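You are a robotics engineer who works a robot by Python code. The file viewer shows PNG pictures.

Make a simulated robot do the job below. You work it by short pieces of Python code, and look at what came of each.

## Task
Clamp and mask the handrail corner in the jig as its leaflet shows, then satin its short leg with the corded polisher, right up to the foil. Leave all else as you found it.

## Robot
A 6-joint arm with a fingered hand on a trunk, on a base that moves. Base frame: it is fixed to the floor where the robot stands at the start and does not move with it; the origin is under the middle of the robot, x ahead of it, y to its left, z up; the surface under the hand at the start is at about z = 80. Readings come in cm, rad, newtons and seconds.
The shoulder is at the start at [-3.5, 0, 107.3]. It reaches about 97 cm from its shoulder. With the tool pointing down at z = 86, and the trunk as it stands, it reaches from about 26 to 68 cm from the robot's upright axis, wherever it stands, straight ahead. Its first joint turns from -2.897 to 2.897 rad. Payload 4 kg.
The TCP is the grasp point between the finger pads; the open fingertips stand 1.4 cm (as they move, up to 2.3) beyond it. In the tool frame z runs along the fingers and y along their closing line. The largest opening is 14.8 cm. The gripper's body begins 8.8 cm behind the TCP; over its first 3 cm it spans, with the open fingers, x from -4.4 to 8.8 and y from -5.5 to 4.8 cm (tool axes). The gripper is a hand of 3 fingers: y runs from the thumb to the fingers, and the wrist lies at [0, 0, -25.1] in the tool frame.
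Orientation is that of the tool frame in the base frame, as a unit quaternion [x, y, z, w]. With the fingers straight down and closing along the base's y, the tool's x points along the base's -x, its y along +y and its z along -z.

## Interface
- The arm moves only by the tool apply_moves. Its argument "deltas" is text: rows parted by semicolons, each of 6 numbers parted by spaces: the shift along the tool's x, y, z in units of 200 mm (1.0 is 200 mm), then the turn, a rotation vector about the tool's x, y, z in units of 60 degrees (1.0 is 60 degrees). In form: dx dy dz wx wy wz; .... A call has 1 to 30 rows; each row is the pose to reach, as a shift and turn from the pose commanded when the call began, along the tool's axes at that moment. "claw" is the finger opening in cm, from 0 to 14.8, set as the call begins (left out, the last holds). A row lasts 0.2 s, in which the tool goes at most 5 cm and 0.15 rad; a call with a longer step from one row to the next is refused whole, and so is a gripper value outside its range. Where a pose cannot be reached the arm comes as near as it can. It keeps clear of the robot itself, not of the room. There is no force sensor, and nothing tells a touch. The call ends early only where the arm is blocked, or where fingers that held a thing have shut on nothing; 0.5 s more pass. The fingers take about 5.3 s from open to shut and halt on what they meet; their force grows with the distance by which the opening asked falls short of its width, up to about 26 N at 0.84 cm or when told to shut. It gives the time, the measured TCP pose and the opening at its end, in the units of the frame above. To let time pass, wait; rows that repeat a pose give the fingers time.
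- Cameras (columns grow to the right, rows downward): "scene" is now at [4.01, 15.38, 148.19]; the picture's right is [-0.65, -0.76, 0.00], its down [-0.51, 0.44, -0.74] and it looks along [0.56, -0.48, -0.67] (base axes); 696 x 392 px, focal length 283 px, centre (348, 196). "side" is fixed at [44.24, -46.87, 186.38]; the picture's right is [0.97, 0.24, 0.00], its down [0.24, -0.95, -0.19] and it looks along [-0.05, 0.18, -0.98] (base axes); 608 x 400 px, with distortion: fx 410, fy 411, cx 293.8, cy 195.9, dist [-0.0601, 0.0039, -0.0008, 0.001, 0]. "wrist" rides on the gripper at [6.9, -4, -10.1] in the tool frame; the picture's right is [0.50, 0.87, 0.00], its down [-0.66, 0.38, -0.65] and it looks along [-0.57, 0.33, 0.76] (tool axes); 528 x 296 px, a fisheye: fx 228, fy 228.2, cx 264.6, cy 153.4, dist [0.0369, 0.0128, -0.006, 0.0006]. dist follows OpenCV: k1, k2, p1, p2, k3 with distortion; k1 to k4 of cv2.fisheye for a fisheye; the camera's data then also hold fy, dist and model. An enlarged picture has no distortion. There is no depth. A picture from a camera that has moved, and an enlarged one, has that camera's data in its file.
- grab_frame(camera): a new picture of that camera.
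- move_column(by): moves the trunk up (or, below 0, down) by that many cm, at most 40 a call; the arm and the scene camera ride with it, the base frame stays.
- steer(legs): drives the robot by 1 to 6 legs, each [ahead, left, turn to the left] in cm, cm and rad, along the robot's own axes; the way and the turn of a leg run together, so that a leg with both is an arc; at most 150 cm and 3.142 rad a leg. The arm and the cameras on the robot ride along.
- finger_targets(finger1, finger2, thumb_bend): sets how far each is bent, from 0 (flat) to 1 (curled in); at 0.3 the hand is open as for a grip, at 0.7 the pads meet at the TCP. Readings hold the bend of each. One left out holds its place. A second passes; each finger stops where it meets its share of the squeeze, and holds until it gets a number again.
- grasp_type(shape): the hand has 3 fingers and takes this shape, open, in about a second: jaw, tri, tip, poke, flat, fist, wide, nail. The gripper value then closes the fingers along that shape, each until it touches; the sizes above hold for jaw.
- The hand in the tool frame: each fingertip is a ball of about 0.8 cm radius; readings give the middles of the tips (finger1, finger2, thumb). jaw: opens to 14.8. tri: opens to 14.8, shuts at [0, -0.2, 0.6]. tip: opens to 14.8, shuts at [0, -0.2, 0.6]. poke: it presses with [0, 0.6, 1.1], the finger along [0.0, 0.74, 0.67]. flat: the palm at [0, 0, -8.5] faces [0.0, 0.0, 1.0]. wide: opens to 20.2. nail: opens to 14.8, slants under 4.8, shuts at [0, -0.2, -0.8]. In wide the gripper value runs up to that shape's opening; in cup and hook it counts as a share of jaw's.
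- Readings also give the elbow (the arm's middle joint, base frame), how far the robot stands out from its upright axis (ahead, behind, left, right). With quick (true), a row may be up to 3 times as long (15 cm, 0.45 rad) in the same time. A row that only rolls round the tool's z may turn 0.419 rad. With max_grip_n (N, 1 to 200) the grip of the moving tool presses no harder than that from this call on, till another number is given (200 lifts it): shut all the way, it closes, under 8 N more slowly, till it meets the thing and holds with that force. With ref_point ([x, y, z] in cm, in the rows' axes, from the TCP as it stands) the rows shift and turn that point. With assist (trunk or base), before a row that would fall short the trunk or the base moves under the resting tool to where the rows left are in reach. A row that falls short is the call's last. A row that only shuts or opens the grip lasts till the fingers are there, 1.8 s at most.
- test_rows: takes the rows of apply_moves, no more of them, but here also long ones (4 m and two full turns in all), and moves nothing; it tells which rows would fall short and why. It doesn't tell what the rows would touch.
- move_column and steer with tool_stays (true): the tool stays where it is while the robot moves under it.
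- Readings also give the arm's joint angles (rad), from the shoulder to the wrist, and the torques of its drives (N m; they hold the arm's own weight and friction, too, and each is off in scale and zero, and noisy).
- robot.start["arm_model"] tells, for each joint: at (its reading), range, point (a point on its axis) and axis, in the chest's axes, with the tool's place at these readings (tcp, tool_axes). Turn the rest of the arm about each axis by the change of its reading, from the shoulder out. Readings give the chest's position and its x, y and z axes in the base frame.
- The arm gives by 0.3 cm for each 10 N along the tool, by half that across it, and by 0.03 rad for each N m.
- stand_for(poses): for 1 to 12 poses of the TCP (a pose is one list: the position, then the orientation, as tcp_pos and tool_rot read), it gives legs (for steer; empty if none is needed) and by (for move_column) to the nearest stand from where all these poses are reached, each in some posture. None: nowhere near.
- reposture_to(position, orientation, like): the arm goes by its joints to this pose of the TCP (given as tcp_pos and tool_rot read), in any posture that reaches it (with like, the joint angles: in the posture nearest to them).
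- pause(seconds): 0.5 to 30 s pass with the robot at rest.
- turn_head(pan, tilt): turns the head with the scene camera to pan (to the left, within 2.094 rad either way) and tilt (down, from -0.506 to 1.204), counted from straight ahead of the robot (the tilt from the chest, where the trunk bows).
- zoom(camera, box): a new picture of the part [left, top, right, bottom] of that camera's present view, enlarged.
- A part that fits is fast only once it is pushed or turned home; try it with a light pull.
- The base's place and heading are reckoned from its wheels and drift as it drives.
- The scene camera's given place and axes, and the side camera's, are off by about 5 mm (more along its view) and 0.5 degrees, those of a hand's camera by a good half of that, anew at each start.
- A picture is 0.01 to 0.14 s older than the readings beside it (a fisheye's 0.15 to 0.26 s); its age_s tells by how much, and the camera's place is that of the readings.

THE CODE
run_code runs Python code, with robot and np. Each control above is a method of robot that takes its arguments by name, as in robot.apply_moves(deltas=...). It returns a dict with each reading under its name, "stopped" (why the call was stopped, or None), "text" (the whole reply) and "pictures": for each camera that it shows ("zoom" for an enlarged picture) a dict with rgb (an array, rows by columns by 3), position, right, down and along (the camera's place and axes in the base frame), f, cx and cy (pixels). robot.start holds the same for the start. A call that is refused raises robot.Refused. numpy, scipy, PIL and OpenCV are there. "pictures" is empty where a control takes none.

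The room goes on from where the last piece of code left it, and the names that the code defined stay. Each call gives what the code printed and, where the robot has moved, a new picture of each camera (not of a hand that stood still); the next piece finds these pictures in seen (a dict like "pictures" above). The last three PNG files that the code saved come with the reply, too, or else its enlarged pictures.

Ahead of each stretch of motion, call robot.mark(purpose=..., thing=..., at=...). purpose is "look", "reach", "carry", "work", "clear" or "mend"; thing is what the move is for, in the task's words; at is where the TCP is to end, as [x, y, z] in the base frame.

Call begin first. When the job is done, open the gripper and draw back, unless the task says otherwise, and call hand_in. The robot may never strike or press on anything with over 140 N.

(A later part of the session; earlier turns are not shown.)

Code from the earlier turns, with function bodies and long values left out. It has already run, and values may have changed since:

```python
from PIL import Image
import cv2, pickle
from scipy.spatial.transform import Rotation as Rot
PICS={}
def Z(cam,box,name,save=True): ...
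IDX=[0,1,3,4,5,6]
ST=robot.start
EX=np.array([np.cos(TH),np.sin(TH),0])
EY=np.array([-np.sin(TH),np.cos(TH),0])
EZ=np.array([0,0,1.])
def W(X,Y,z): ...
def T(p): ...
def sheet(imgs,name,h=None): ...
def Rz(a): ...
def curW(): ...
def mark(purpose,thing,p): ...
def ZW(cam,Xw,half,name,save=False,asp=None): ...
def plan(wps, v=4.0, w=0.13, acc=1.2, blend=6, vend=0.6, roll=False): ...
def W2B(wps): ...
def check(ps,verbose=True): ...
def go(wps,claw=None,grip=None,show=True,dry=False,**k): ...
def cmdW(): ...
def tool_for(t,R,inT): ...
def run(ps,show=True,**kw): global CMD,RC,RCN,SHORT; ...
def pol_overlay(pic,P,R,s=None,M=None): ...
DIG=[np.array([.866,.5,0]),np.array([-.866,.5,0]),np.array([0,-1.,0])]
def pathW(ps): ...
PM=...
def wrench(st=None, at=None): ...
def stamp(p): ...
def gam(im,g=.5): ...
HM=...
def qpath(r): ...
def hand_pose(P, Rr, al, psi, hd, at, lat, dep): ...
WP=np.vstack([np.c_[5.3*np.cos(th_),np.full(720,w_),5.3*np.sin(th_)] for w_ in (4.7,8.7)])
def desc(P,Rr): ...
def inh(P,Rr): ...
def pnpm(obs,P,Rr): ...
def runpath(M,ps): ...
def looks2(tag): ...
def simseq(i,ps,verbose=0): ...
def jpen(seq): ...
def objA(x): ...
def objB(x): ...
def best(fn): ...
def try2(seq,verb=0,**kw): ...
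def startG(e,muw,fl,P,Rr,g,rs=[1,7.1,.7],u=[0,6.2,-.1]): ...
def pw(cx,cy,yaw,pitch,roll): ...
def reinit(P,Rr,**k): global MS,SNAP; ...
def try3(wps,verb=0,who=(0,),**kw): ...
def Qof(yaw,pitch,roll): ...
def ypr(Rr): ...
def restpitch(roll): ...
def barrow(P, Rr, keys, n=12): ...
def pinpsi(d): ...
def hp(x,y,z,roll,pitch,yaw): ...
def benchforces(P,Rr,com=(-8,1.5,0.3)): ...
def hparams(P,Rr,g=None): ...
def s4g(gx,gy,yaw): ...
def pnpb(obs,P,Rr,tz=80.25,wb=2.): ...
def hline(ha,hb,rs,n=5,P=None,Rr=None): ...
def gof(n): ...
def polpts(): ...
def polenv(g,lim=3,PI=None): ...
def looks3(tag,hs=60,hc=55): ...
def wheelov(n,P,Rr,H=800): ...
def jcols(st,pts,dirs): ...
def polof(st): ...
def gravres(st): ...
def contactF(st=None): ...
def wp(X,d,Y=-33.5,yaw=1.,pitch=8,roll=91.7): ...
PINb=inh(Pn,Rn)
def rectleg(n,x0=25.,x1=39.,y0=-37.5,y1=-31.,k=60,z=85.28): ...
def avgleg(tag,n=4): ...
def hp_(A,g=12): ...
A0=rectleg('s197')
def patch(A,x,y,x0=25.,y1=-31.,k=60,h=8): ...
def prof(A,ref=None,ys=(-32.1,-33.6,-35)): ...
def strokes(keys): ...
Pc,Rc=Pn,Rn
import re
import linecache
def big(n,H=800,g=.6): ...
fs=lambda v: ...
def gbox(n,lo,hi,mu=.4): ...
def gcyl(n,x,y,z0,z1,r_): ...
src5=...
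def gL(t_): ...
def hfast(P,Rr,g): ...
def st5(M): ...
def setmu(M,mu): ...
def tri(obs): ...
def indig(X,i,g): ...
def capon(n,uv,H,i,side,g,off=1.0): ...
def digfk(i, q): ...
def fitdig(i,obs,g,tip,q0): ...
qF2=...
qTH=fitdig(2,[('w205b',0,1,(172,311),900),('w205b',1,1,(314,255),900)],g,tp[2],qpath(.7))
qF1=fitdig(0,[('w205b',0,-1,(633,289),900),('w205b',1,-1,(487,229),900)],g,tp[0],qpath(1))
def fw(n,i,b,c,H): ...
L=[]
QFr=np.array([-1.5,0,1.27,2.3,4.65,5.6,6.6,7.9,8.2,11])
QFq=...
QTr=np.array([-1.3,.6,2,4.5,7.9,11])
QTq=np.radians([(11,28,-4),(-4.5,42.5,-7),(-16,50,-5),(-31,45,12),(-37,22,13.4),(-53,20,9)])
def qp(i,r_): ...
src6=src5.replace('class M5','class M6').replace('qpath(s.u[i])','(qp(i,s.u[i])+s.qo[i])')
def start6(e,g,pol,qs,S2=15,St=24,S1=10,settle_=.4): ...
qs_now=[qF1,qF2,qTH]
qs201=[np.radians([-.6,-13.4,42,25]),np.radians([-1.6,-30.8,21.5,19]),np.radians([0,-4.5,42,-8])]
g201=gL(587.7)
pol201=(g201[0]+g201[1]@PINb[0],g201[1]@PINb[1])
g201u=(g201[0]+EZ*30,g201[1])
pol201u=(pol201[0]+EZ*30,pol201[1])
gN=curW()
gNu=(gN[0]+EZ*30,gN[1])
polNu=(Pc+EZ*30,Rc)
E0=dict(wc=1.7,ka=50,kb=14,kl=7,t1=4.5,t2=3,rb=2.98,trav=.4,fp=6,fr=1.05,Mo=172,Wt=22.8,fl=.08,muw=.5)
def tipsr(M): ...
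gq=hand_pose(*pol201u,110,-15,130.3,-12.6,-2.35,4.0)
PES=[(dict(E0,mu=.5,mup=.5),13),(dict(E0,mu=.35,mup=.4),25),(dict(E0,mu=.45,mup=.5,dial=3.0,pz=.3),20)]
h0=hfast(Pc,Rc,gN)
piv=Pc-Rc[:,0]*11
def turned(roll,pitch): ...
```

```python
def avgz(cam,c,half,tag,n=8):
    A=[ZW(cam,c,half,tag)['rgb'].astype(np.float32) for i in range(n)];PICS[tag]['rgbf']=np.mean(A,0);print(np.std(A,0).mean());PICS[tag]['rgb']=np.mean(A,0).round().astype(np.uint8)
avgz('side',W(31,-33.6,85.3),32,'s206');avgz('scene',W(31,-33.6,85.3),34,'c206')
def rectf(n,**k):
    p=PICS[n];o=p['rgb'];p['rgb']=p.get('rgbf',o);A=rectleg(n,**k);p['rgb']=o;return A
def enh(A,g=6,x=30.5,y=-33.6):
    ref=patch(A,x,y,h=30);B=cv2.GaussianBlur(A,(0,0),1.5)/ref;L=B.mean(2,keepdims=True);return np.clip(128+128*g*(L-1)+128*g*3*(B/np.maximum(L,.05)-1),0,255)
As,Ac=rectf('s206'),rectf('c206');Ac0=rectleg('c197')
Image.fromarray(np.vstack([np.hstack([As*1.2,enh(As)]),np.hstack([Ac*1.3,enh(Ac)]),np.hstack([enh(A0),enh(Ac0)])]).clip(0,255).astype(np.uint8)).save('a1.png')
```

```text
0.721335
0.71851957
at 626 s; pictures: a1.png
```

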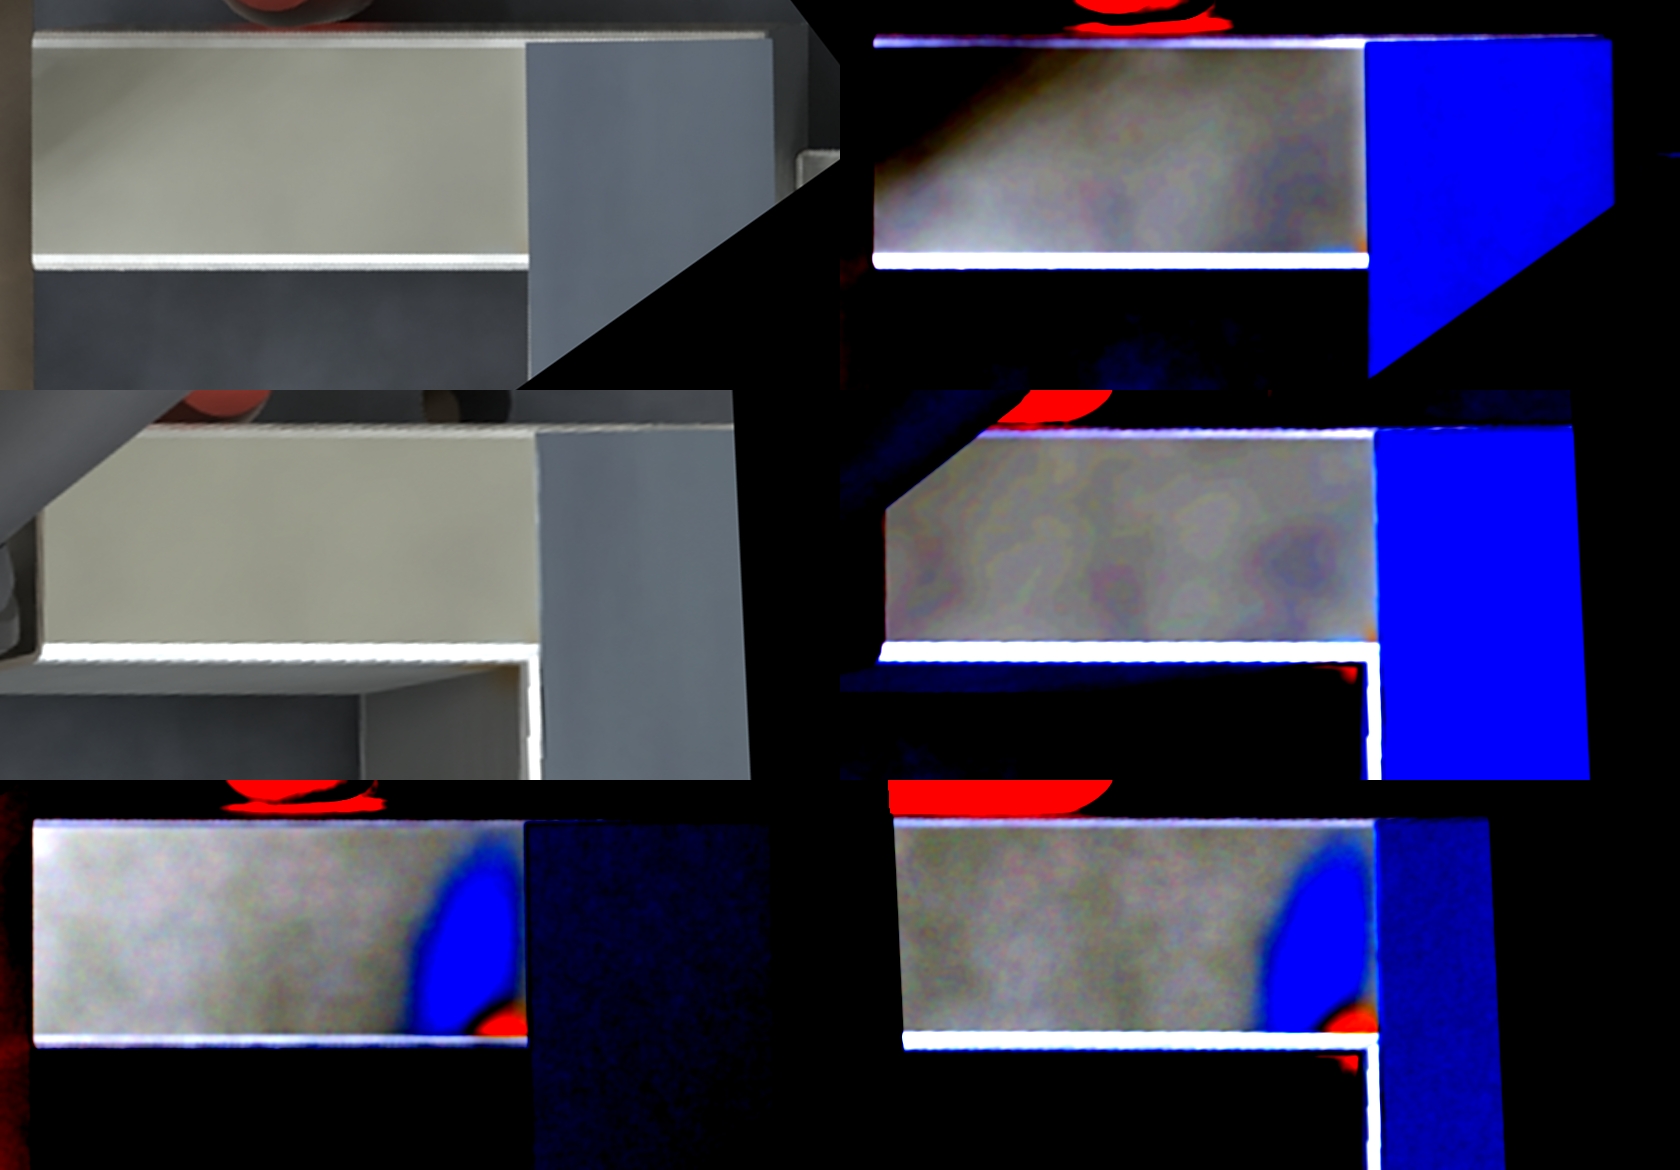

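```python
hue=lambda c:100*np.log(c[:2].mean()/c[2])
def hmap(A,dx=0):
    for y in (-31.95,-32.3,-33,-33.6,-34.3,-34.8,-35.1):
        print(y,' '.join('%3.0f/%4.1f'%(patch(A,x+dx,y,h=4).mean(),hue(patch(A,x+dx,y,h=4))) for x in (25.8,26.2,27,28,29,30,31,32,32.6,33.1,33.4,33.6)))
print('scene after');hmap(Ac,.17);print('scene before');hmap(Ac0,.17);print('side after');hmap(As)
avgz('scene',W(33,-40,85.3),50,'c206L',4);AL=rectf('c206L',y0=-57)
print([(x,y,round(patch(AL,x,y).mean()),round(hue(patch(AL,x,y)),1)) for x,y in [(30,-33.6),(32,-33.6),(35,-42.3),(36,-42.3),(35,-48),(36,-48)]])
sheet([big('c206L',800,.9)],'a1')
```

```text
scene after
-31.95  68/-4.5  65/-4.9 110/ 9.7 113/10.0 114/ 9.9 115/ 9.8 112/ 9.9 113/10.0 114/10.0 114/ 9.3 116/ 8.8 117/ 8.4
-32.3  64/-4.9  60/-4.5 111/10.0 113/ 9.7 114/10.4 114/ 9.6 114/10.2 114/ 9.6 114/ 9.4 115/ 9.5 116/ 9.3 117/ 8.8
-33 110/10.1 111/10.2 113/10.6 114/ 9.6 113/10.0 115/10.0 116/ 9.4 114/ 9.6 114/ 9.5 114/ 9.3 114/ 9.0 115/ 8.5
-33.6 112/10.0 110/10.3 113/10.1 115/ 9.8 114/ 9.9 113/ 9.8 116/ 9.5 113/ 8.8 112/ 8.3 113/ 9.1 115/ 8.8 117/ 8.9
-34.3 112/ 9.7 111/ 9.7 113/ 9.7 116/10.0 113/ 9.5 114/ 9.7 116/ 9.6 113/ 9.3 112/ 8.3 114/ 8.8 116/ 8.3 118/ 8.2
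-34.8 112/ 9.3 112/ 9.3 115/ 9.7 116/ 9.5 114/ 9.5 115/ 9.6 116/ 9.4 114/ 9.0 114/ 8.8 116/ 9.5 117/ 9.3 118/ 9.6
-35.1 112/ 9.3 113/ 9.2 116/ 9.3 117/ 9.5 115/ 9.8 115/ 9.1 115/ 9.5 113/ 8.5 114/ 8.5 119/ 7.2 120/ 6.5 117/10.2
scene before
-31.95 124/ 6.8 119/ 7.7 119/ 7.0 120/ 7.4 121/ 6.9 123/ 6.8 120/ 7.1 121/ 6.7 120/ 6.0 117/ 2.0 119/ 2.2 119/ 4.6
-32.3 125/ 6.6 119/ 7.3 119/ 7.3 122/ 6.9 122/ 6.2 123/ 6.8 122/ 7.0 122/ 6.5 118/ 3.4 114/-2.5 115/-2.1 117/ 1.6
-33 100/ 7.3 121/ 6.6 122/ 6.6 123/ 6.6 121/ 7.3 124/ 6.2 125/ 6.3 121/ 5.6 107/-9.0 102/-15.4 106/-10.0 112/-2.3
-33.6  75/ 6.1 119/ 6.9 122/ 7.0 125/ 6.6 121/ 7.1 121/ 7.1 126/ 7.0 114/ 1.1  95/-19.7  95/-23.3 104/-14.7 113/-3.0
-34.3  46/ 7.0 120/ 7.0 120/ 7.2 126/ 6.1 121/ 7.3 122/ 7.3 124/ 6.7 109/-4.2  93/-22.9  95/-21.8 107/-9.6 116/-0.3
-34.8  24/ 6.4 121/ 6.7 123/ 6.4 125/ 6.0 122/ 6.7 122/ 6.5 123/ 7.2 109/-5.3  94/-20.8 100/-2.9 106/10.4 113/12.1
-35.1   9/ 7.7 122/ 7.0 125/ 5.8 127/ 6.1 122/ 6.6 121/ 7.4 122/ 6.6 108/-5.1  95/-12.3  95/31.2  92/57.4  96/46.6
side after
-31.95  90/ 8.2  90/ 9.7  90/11.3 101/ 9.9 110/ 8.9 119/ 8.1 117/ 8.1 118/ 8.2 118/ 7.9 122/ 7.4 124/ 7.0 129/ 6.8
-32.3  84/10.2  86/10.7  92/11.6 105/ 9.6 114/ 8.5 120/ 7.9 119/ 7.9 121/ 7.8 120/ 7.8 123/ 7.1 125/ 7.3 129/ 6.5
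-33  90/11.1  92/11.1 107/ 9.1 118/ 8.0 122/ 8.0 124/ 7.2 125/ 7.3 123/ 7.6 122/ 7.4 122/ 7.1 122/ 6.8 126/ 6.7
-33.6 100/10.1 105/ 8.6 119/ 7.9 126/ 7.1 126/ 7.5 125/ 7.1 127/ 7.0 123/ 6.6 121/ 6.4 121/ 7.0 122/ 7.0 127/ 6.8
-34.3 119/ 7.6 122/ 6.6 128/ 6.7 129/ 6.4 127/ 7.0 127/ 6.8 127/ 6.7 121/ 6.3 120/ 6.8 120/ 6.8 121/ 7.3 125/ 6.6
-34.8 126/ 6.4 127/ 5.9 132/ 6.5 131/ 6.1 129/ 6.6 128/ 6.9 127/ 6.8 122/ 6.6 121/ 6.6 121/ 7.4 122/ 7.7 126/ 7.4
-35.1 130/ 6.0 132/ 6.5 136/ 6.3 134/ 6.4 131/ 6.5 128/ 6.6 126/ 6.6 120/ 6.4 120/ 6.5 124/ 5.0 124/ 4.5 125/ 7.6
0.6287691
[(30, -33.6, 114, np.float32(9.7)), (32, -33.6, 114, np.float32(9.3)), (35, -42.3, 126, np.float32(5.4)), (36, -42.3, 104, np.float32(8.1)), (35, -48, 46, np.float32(-4.5)), (36, -48, 38, np.float32(-2.7))]
at 626 s; pictures: a1.png
```

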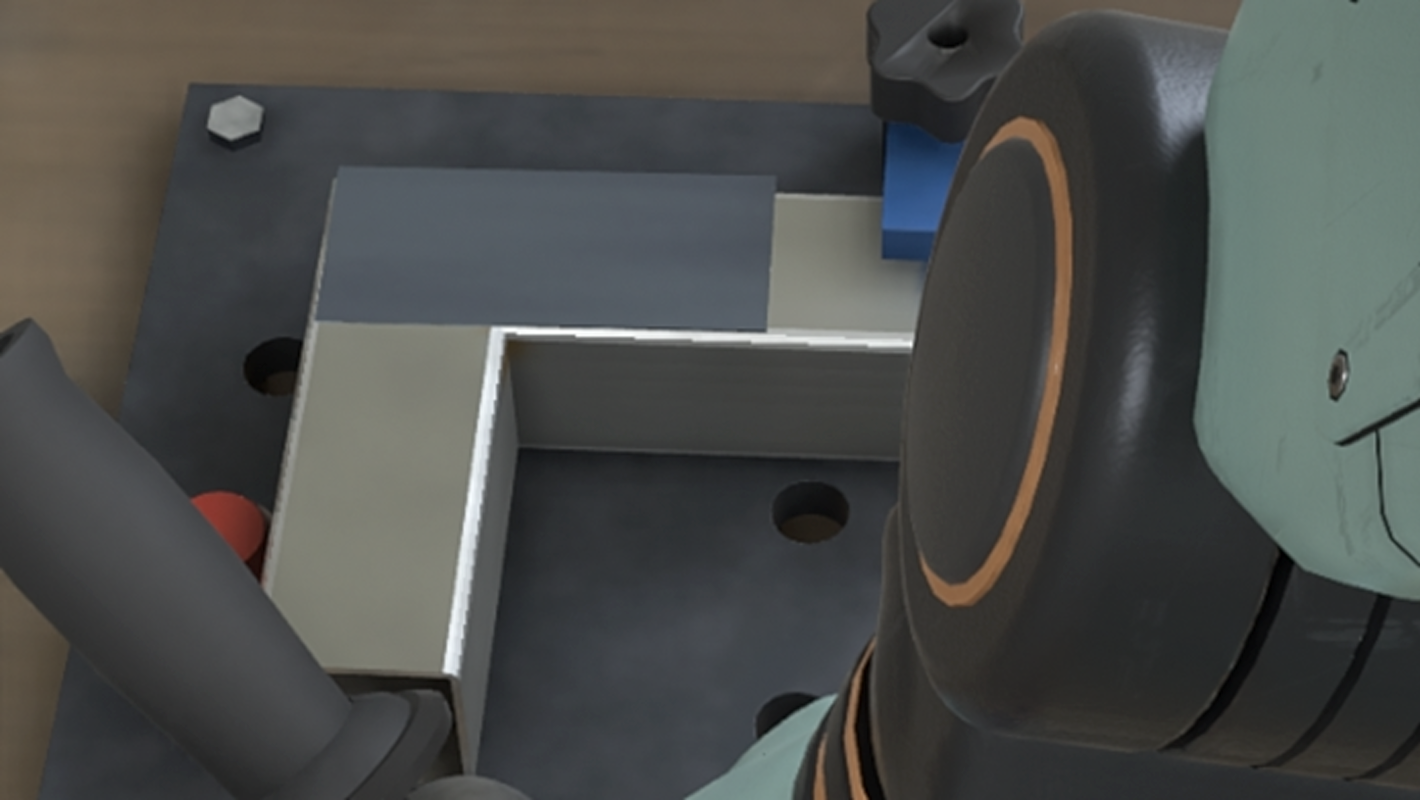

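```python
gC=cmdW();pivC=piv.copy()
def hq(dx,dy,dz,roll=0,pitch=0,yaw=0):
    Q=Rz(np.radians(yaw))@Rot.from_rotvec(np.radians(pitch)*(Rz(np.radians(16))@EY)).as_matrix()@Rot.from_rotvec(-np.radians(roll)*RcC[:,0]).as_matrix();return pivC+EX*dx+EY*dy+EZ*dz+Q@(gC[0]-pivC),Q@gC[1]
RcC=Rc.copy()
ENS6=PES+[(dict(E0,mu=.7,mup=.7),13),(dict(E0,mu=.5,mup=.55),25),(dict(E0,mu=.55,mup=.6),38)]
def sim6(pb,ens=ENS6,every=0):
    ps=pathW(pb);dP=curW()[0]-cmdW()[0];dR=curW()[1]@cmdW()[1].T;ps=[(p+dP,dR@R_) for p,R_ in ps]
    for e,S2 in ens:
        M=start6(e,curW(),(Pc,Rc),qs_now,S2=S2,settle_=.02)
        for k in range(0,len(ps),every or len(ps)):
            runpath(M,ps[k:k+(every or len(ps))]);P,Rr=M.pol();print('  ',e['mu'],S2,hfast(P,Rr,M.h).round(1).tolist(),desc(P,Rr),{'-'.join(k_):round(v[0]) for k_,v in M.forces().items() if set(k_)&{'bench','plate','short','long','pinA','pinF','knob1','knob2'}})
pb=plan(W2B([hq(.5,-.3,1.5,0,1.5),hq(3,-1.5,3.8,0,4)]),v=.6,w=.03,acc=.2,vend=.15,blend=1.2);check(pb);sim6(pb)
for g_ in pathW(pb)[1::2]: print(polenv(g_,2.5))
```

```text
rows 13 max err 0.00 qmin [-0.226  0.018  0.     2.276  0.422  0.373 -2.344] qmax [-0.132  0.047  0.     2.412  0.552  0.612 -2.262] qend [-0.132  0.018  0.     2.276  0.422  0.612 -2.262]
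   0.5 13 [179.4, -56.5, 121.2, -11.1, -3.4, -0.5] head [ 19.4 -38.3  85.8] grip [ 13.4 -39.7  95.5] tail [  6.8 -41.3 106. ] yaw 13.3 roll 150.5 {}
   0.35 25 [164.5, -50.5, 126.0, -12.1, -3.1, 0.8] head [ 20.8 -38.5  86.9] grip [ 13.7 -40.1  95.8] tail [  6.  -41.9 105.5] yaw 13.0 roll 139.6 {}
   0.45 20 [167.4, -52.2, 125.2, -12.1, -3.1, 0.6] head [ 20.5 -38.4  86.6] grip [ 13.7 -40.1  95.7] tail [  6.3 -41.8 105.6] yaw 13.4 roll 141.6 {}
   0.7 13 [151.9, -49.3, 126.8, -12.2, -3.2, 1.4] head [ 21.  -38.5  87.6] grip [ 13.7 -40.2  96.4] tail [  5.8 -42.  105.9] yaw 12.9 roll 127.7 {}
   0.5 25 [147.9, -45.8, 130.0, -12.5, -3.0, 1.7] head [ 21.6 -38.4  88.3] grip [ 13.8 -40.4  96.5] tail [  5.3 -42.5 105.4] yaw 13.9 roll 125.4 {}
   0.55 38 [143.0, -43.7, 132.2, -12.6, -2.9, 1.9] head [ 21.9 -38.3  88.8] grip [ 13.7 -40.5  96.7] tail [  4.9 -42.8 105.2] yaw 14.8 roll 121.4 {}
{'wheel': {'bench': 0.8}}
{'wheel': {'bench': 1.05}}
{'wheel': {'bench': 1.36}}
{'wheel': {'bench': 1.65}, 'barrel': {'short': 2.39}}
{'wheel': {'bench': 1.79}, 'barrel': {'short': 2.3}}
{'wheel': {'short': 2.41, 'bench': 1.82}, 'barrel': {'short': 2.31}}
at 626 s; pictures: none, as the robot has not moved
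```

```python
hits=[(int(k[4:]),m) for k,v in linecache.cache.items() if k.startswith('code') and k[4:].isdigit() and len(v)>2 for m in re.findall(r'(?:grip|max_grip_n)=(\d+)',''.join(v[2]))];print(sorted(hits)[-5:])
FP=np.float32([[400,315],[445,335],[478,355],[440,485],[378,303],[240,236],[275,300]]).reshape(-1,1,2)
def flow(a,b):
    stamp(Z('wrist',[60,0,500,296],b,False));g1=cv2.cvtColor(PICS[a]['rgb'],cv2.COLOR_RGB2GRAY);g2=cv2.cvtColor(PICS[b]['rgb'],cv2.COLOR_RGB2GRAY);p2,_,_=cv2.calcOpticalFlowPyrLK(g1,g2,FP,None,winSize=(25,25));print((p2-FP).reshape(-1,2).astype(float).round(1).tolist())
mark('carry','polisher',W(48,-67,85))
r=go([hq(.8,-.3,1.4,0,1.5),hq(3.3,-1.5,3.4,0,4)],v=.6,w=.03,acc=.2,vend=.15,blend=1.2)
print(wrench());flow('w205','w207');Pe,Re=polof(ST);c=Pe-Re[:,0]*8
ZW('side',c,90,'s207');ZW('scene',c,130,'c207');sheet([gam(pol_overlay('s207',Pe,Re,800,HM+PM),.8)],'a2');sheet([gam(pol_overlay('c207',Pe,Re,900,HM+PM),.8)],'a3');sheet([big('w205',800,.7),big('w207',800,.7)],'a1')
```

```text
[(216, '4'), (217, '200'), (222, '200'), (276, '200'), (277, '200')]
rows 13 max err 0.00 qmin [-0.226  0.029  0.     2.272  0.429  0.373 -2.344] qmax [-0.128  0.047  0.     2.411  0.553  0.605 -2.274] qend [-0.128  0.032  0.     2.272  0.429  0.605 -2.274]
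t 628.9 stopped None | TCP(table) [ 13.411 -43.076  94.34 ] head 138.3 z-axis [-0.022  0.265 -0.964] meas-cmd [ 0.232 -0.229  0.018] rot err [ 0.009  0.008 -0.002] w 0.27
  tips [[0.63, 0.46, 0.08], [-5.63, 3.83, 1.05], [0.03, -0.87, 0.99]] bend [0.71, 0.37, 0.7]
  q [-0.126, 0.033, 0.0, 2.267, 0.405, 0.611, -2.258] tq [0.31, -22.02, -1.47, -11.33, 1.61, -0.79, -0.18] chest [-43.31, -54.21, 107.75] base [-36.53, -54.23, -0.02]
(array([  2. ,  -0.8, -22.4]), array([-126.,  112.,   16.]))
[[-5.4, 0.3], [-9.2, -0.4], [-11.1, -0.5], [-10.1, -10.8], [-4.4, 0.3], [-1.8, -1.1], [-6.0, -1.9]]
at 631 s; pictures: scene, wrist, side, a2.png, a3.png, a1.png
```

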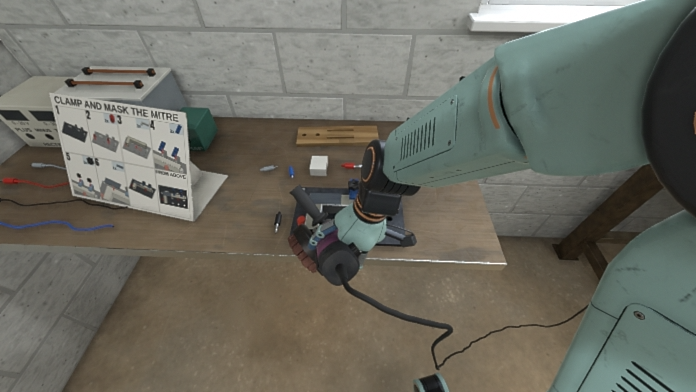

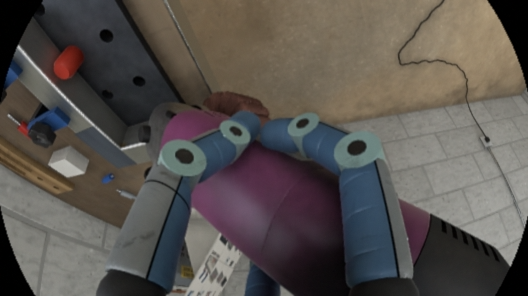

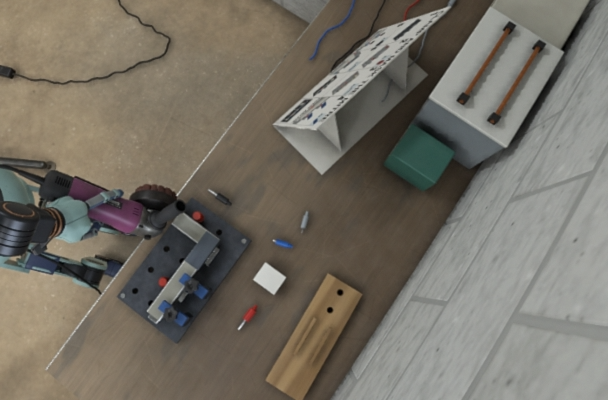

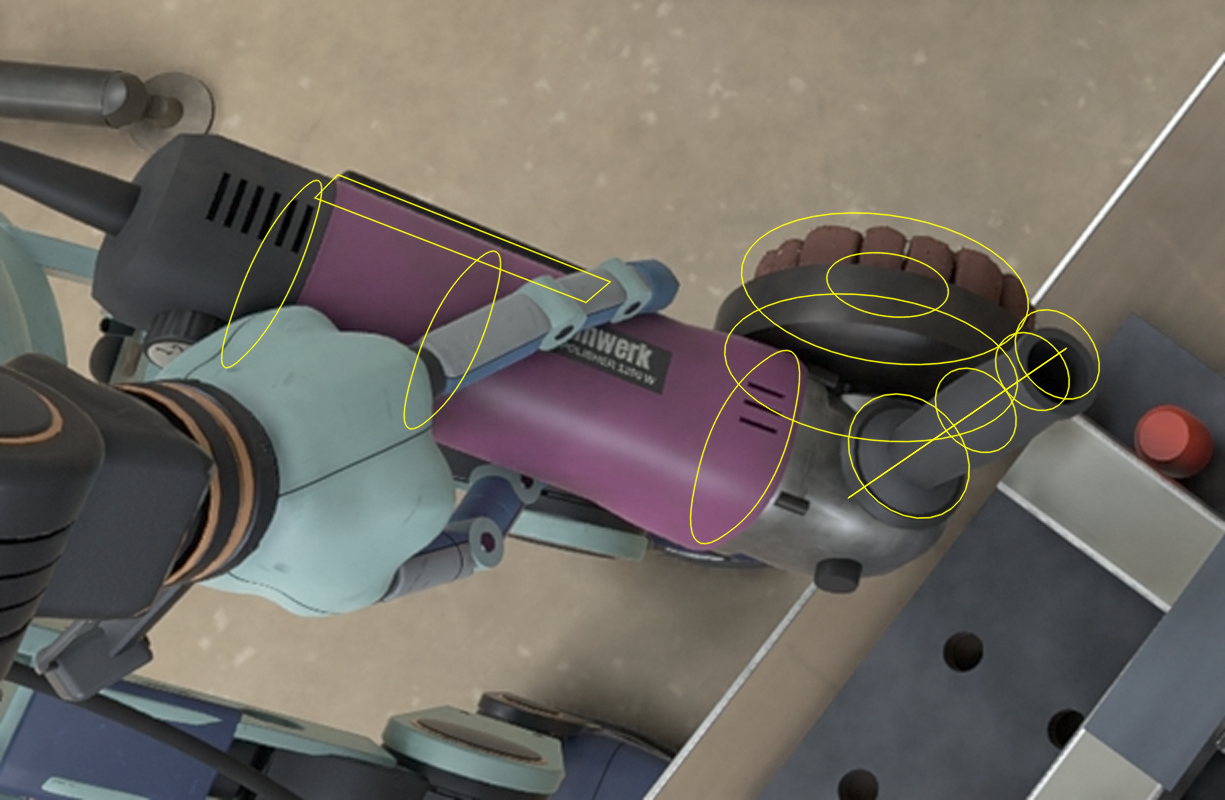

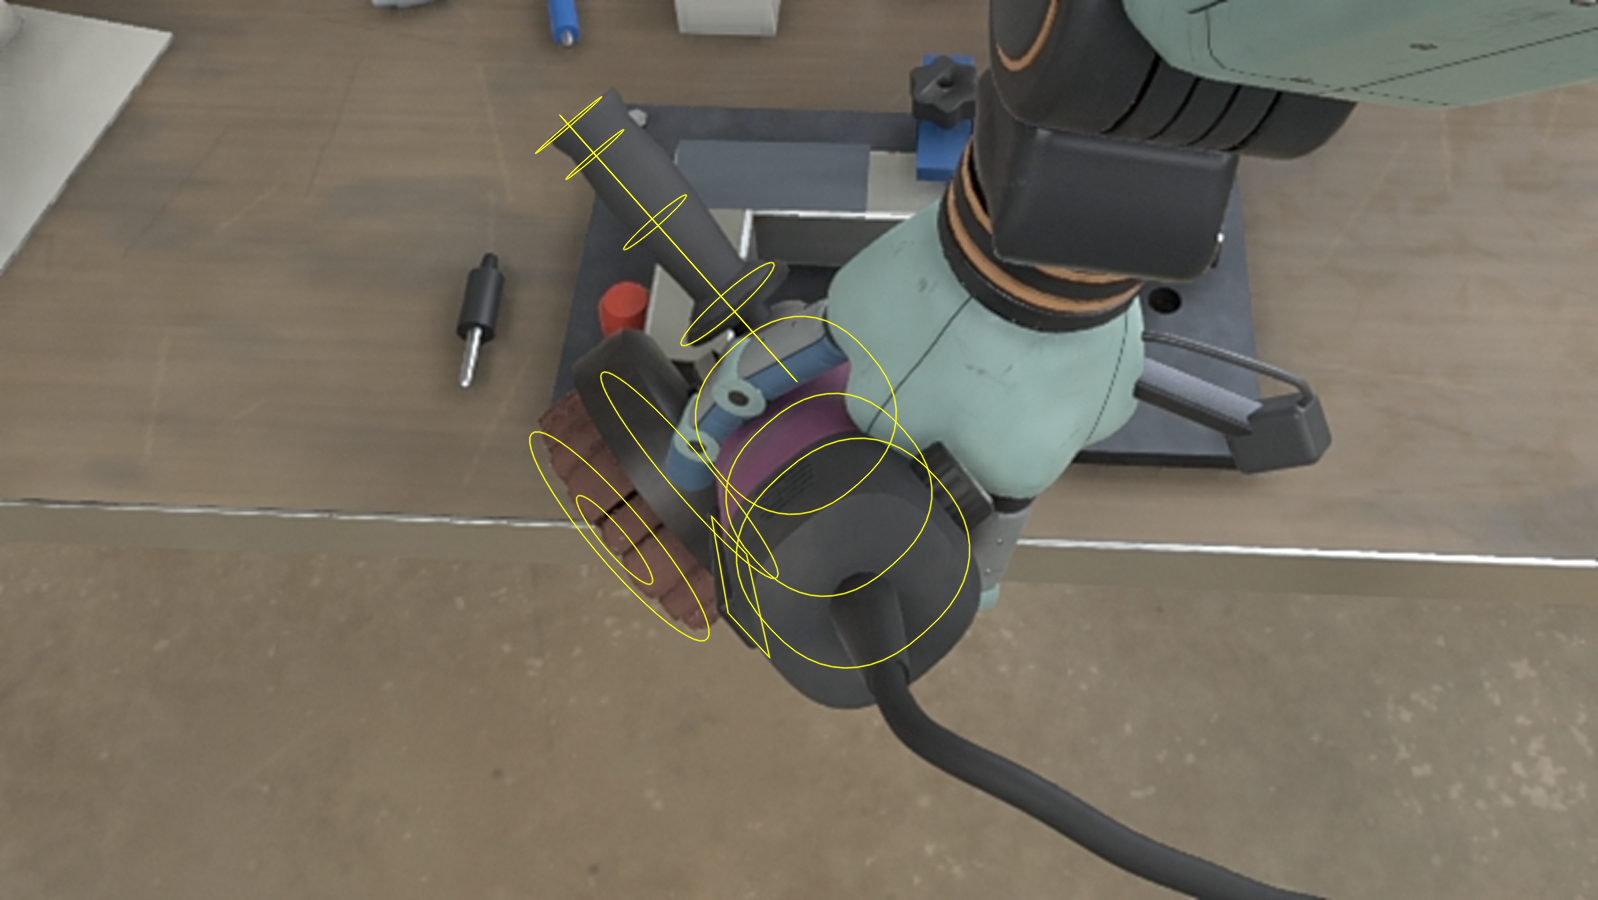

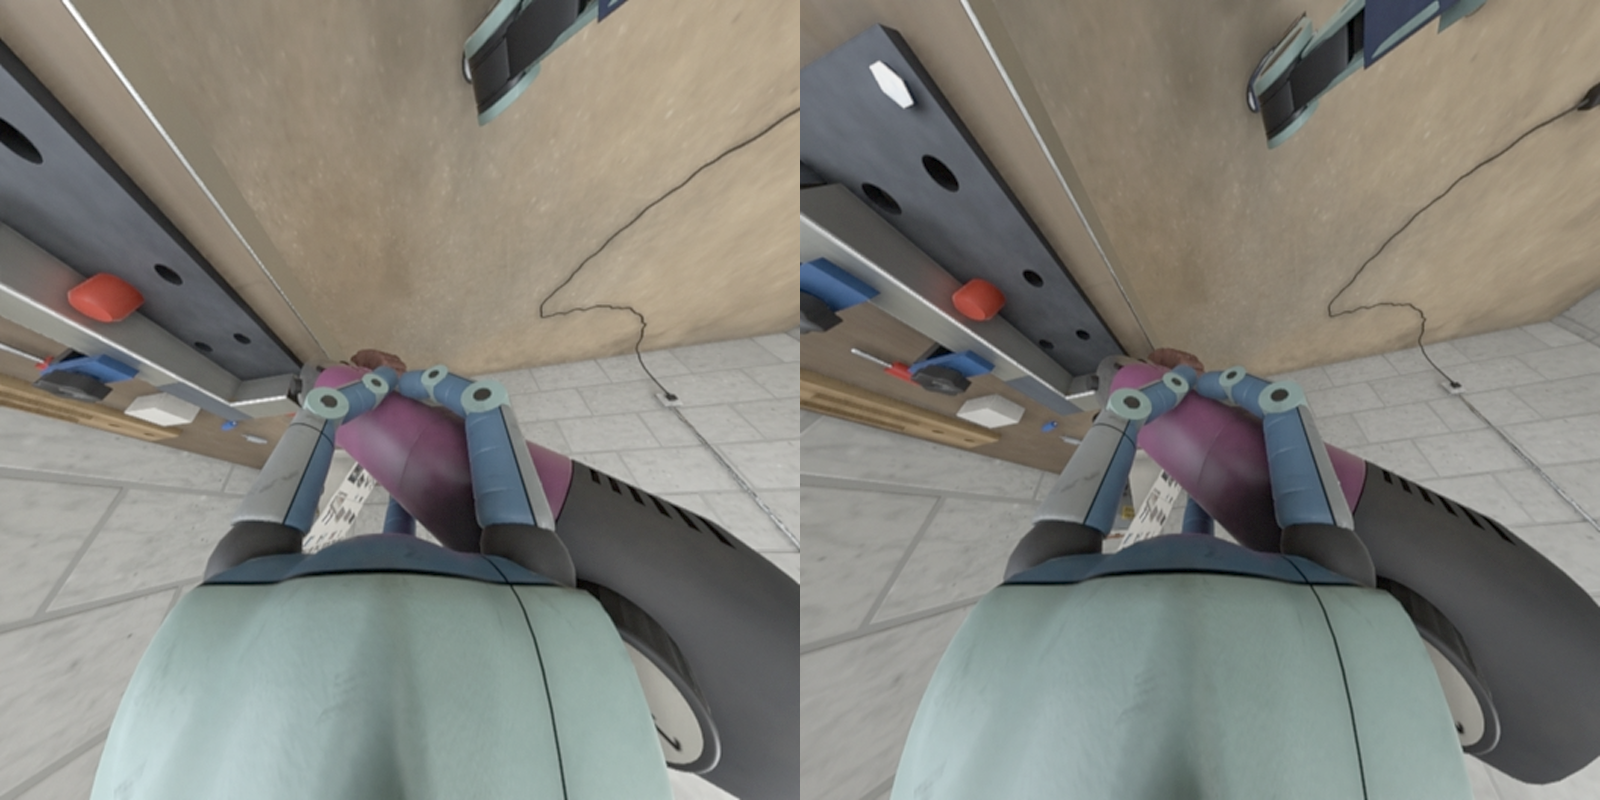

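```python
flow('w207','w208')
obs=[('s207','htop',(1056,371),800),('s207','LfB',(672,351),800),('s207','LfS',(663,393),800),('s207','v2f',(781,414),800),('s207','v2r',(745,401),800),('s207','r6a',(227,174),800),('s207','r6b',(209,218),800),('s207','r1a',(312,208),800),('s207','r1b',(295,251),800),('s207','lock',(837,579),800),('c207','htop',(584,117),900),('c207','dial',(966,471),900)]
Pn,Rn=pnpm(obs,Pe,Re);print(desc(Pn,Rn),hparams(Pn,Rn),ypr(Rn));Pc,Rc=Pn,Rn;PIN=inh(Pc,Rc)
y0,p0,r0=ypr(Rc);A=Pc+WP@Rc.T;print(T(A[A[:,2].argmin()]))
DOFF=curW()[0]-cmdW()[0];ROFF=curW()[1]@cmdW()[1].T
def hw(x,y,z,yaw,pitch,roll,PI=None):
    P,Q=pw(x,y,yaw,pitch,roll);t,R=tool_for(P+EZ*(z-80),Q,PI or PIN);return t-DOFF,ROFF.T@R
print(np.abs(Qof(y0,p0,r0)-Rc).max())
wps=[hw(22,-47,85.5,y0-3,p0,r0),hw(32,-63,87.5,y0-8,p0,r0),hw(47,-61,84.5,4,p0-1,r0),hw(52,-56.8,79.5,4,p0-3,r0)]
pb=plan(W2B(wps),v=2.3,w=.05,acc=.3,vend=.25,blend=8);e,Q=check(pb);print(Q[::4][:,IDX].round(2))
for g_ in pathW(pb)[1::2]: print(polenv(g_,3.5))
```

```text
[[-0.4, -0.1], [-0.4, -0.0], [-1.9, -1.2], [-0.3, -0.3], [-0.3, -0.1], [0.2, -0.1], [-0.1, 0.0]]
res [0.32 0.05 0.06 0.08 0.12 0.01 0.12 0.03 0.09 0.23 0.14 0.13]
head [ 22.4 -38.5  88.3] grip [ 14.4 -40.5  96.3] tail [  5.6 -42.8 105. ] yaw 14.4 roll 119.7 [141.3 -44.6 132.  -12.7  -3.    2.1] [ 14.403  43.966 119.704]
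alpha 141.3 psi -44.6 at -12.7 dep 2.1 tips [[-11.8, -0.4, -3.7], [-9.9, 3.6, 1.9], [-10.1, -0.9, -3.9]]
[ 18.702 -33.419  80.241]
9.992007221626409e-16
rows 38 max err 0.00 qmin [-0.122 -0.075  0.     1.314  0.418  0.608 -2.782] qmax [ 0.639  0.628  0.     2.285  0.443  1.122 -2.279] qend [ 0.466  0.628  0.     1.314  0.428  1.044 -2.552]
[[-0.12  0.03  2.27  0.43  0.61 -2.28]
 [-0.05 -0.    2.28  0.43  0.65 -2.33]
 [ 0.09 -0.06  2.28  0.44  0.74 -2.44]
 [ 0.32 -0.07  2.22  0.44  0.88 -2.61]
 [ 0.55  0.03  2.07  0.44  1.   -2.75]
 [ 0.64  0.19  1.85  0.43  1.08 -2.77]
 [ 0.6   0.36  1.6   0.42  1.11 -2.68]
 [ 0.54  0.5   1.42  0.42  1.11 -2.6 ]
 [ 0.49  0.58  1.35  0.42  1.07 -2.57]
 [ 0.47  0.62  1.32  0.43  1.05 -2.55]]
{'wheel': {'short': 1.58, 'plate': 1.91, 'bench': 1.27}, 'barrel': {'short': 2.14}}
{'wheel': {'short': 1.4, 'plate': 2.07, 'bench': 1.49}, 'barrel': {'short': 2.97}}
{'wheel': {'short': 1.22, 'plate': 2.4, 'bench': 1.97}}
{'wheel': {'short': 2.52, 'plate': 2.99, 'bench': 2.72}}
{'wheel': {'plate': 3.37}}
{}
{}
{}
{}
{'wheel': {'long': 3.05}}
{}
{}
{}
{}
{'wheel': {'bench': 3.0}}
{'wheel': {'plate': 3.13, 'bench': 1.72}}
{'wheel': {'plate': 3.01, 'bench': 0.68}}
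{'wheel': {'strap2': 3.43, 'plate': 3.15, 'bench': -0.03}}
{'wheel': {'strap2': 3.39, 'plate': 3.33, 'bench': -0.42}}
at 631 s; pictures: 1669_zoom.png
```

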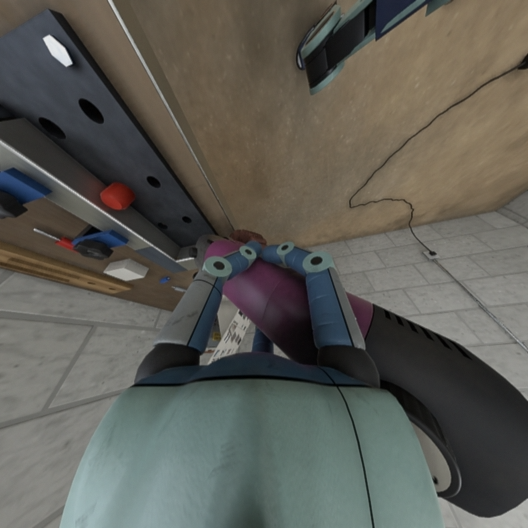

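```python
wps=[hw(21,-47,85.8,y0-3,p0,r0),hw(32,-63,87.8,y0-8,p0,r0),hw(47.5,-61,84.5,4,p0-1,r0),hw(52.3,-56.8,79.6,4,p0-3,r0)]
for v_,a_ in ((2.8,.4),(3.,.45),(3.2,.5),(3.3,.55),(3.4,.6)):
    pb=plan(W2B(wps),v=v_,w=.06,acc=a_,vend=.25,blend=8)
    if len(pb)<=30: break
e,Q=check(pb);assert e<.3 and len(pb)<=30
mark('carry','polisher',wps[-1][0])
r=run(pb)
print(wrench());flow('w207','w209');Pe,Re=looks2('209')
```

```text
rows 30 max err 0.00 qmin [-0.122 -0.097  0.     1.297  0.415  0.608 -2.78 ] qmax [ 0.639  0.635  0.     2.295  0.441  1.13  -2.279] qend [ 0.466  0.635  0.     1.297  0.425  1.053 -2.547]
t 637.4 stopped None | TCP(table) [ 44.879 -65.117  93.35 ] head 128.5 z-axis [ 0.093  0.297 -0.95 ] meas-cmd [ 0.232 -0.069  0.075] rot err [-0.005 -0.025 -0.001] w 0.29
  tips [[0.63, 0.46, 0.08], [-5.68, 3.74, 0.95], [0.03, -0.87, 0.99]] bend [0.71, 0.37, 0.7]
  q [0.475, 0.632, 0.0, 1.307, 0.454, 1.04, -2.573] tq [2.82, -31.5, -1.61, -10.99, 1.92, 0.04, -0.07] chest [-43.38, -54.3, 107.72] base [-36.53, -54.24, -0.02]
(array([ -0.3,  -1.1, -14.6]), array([-47.,  36.,  -0.]))
[[-0.4, -4.6], [-1.2, -6.7], [-5.8, -10.5], [5.5, -16.5], [-0.0, -3.7], [1.9, -1.4], [2.0, -0.9]]
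head [ 54.9 -62.1  88.1] grip [ 46.1 -62.9  95.5] tail [ 36.6 -63.7 103.5] yaw 5.2 roll 117.5
at 638 s; pictures: scene, wrist, side, a1.png, a2.png, a3.png
```

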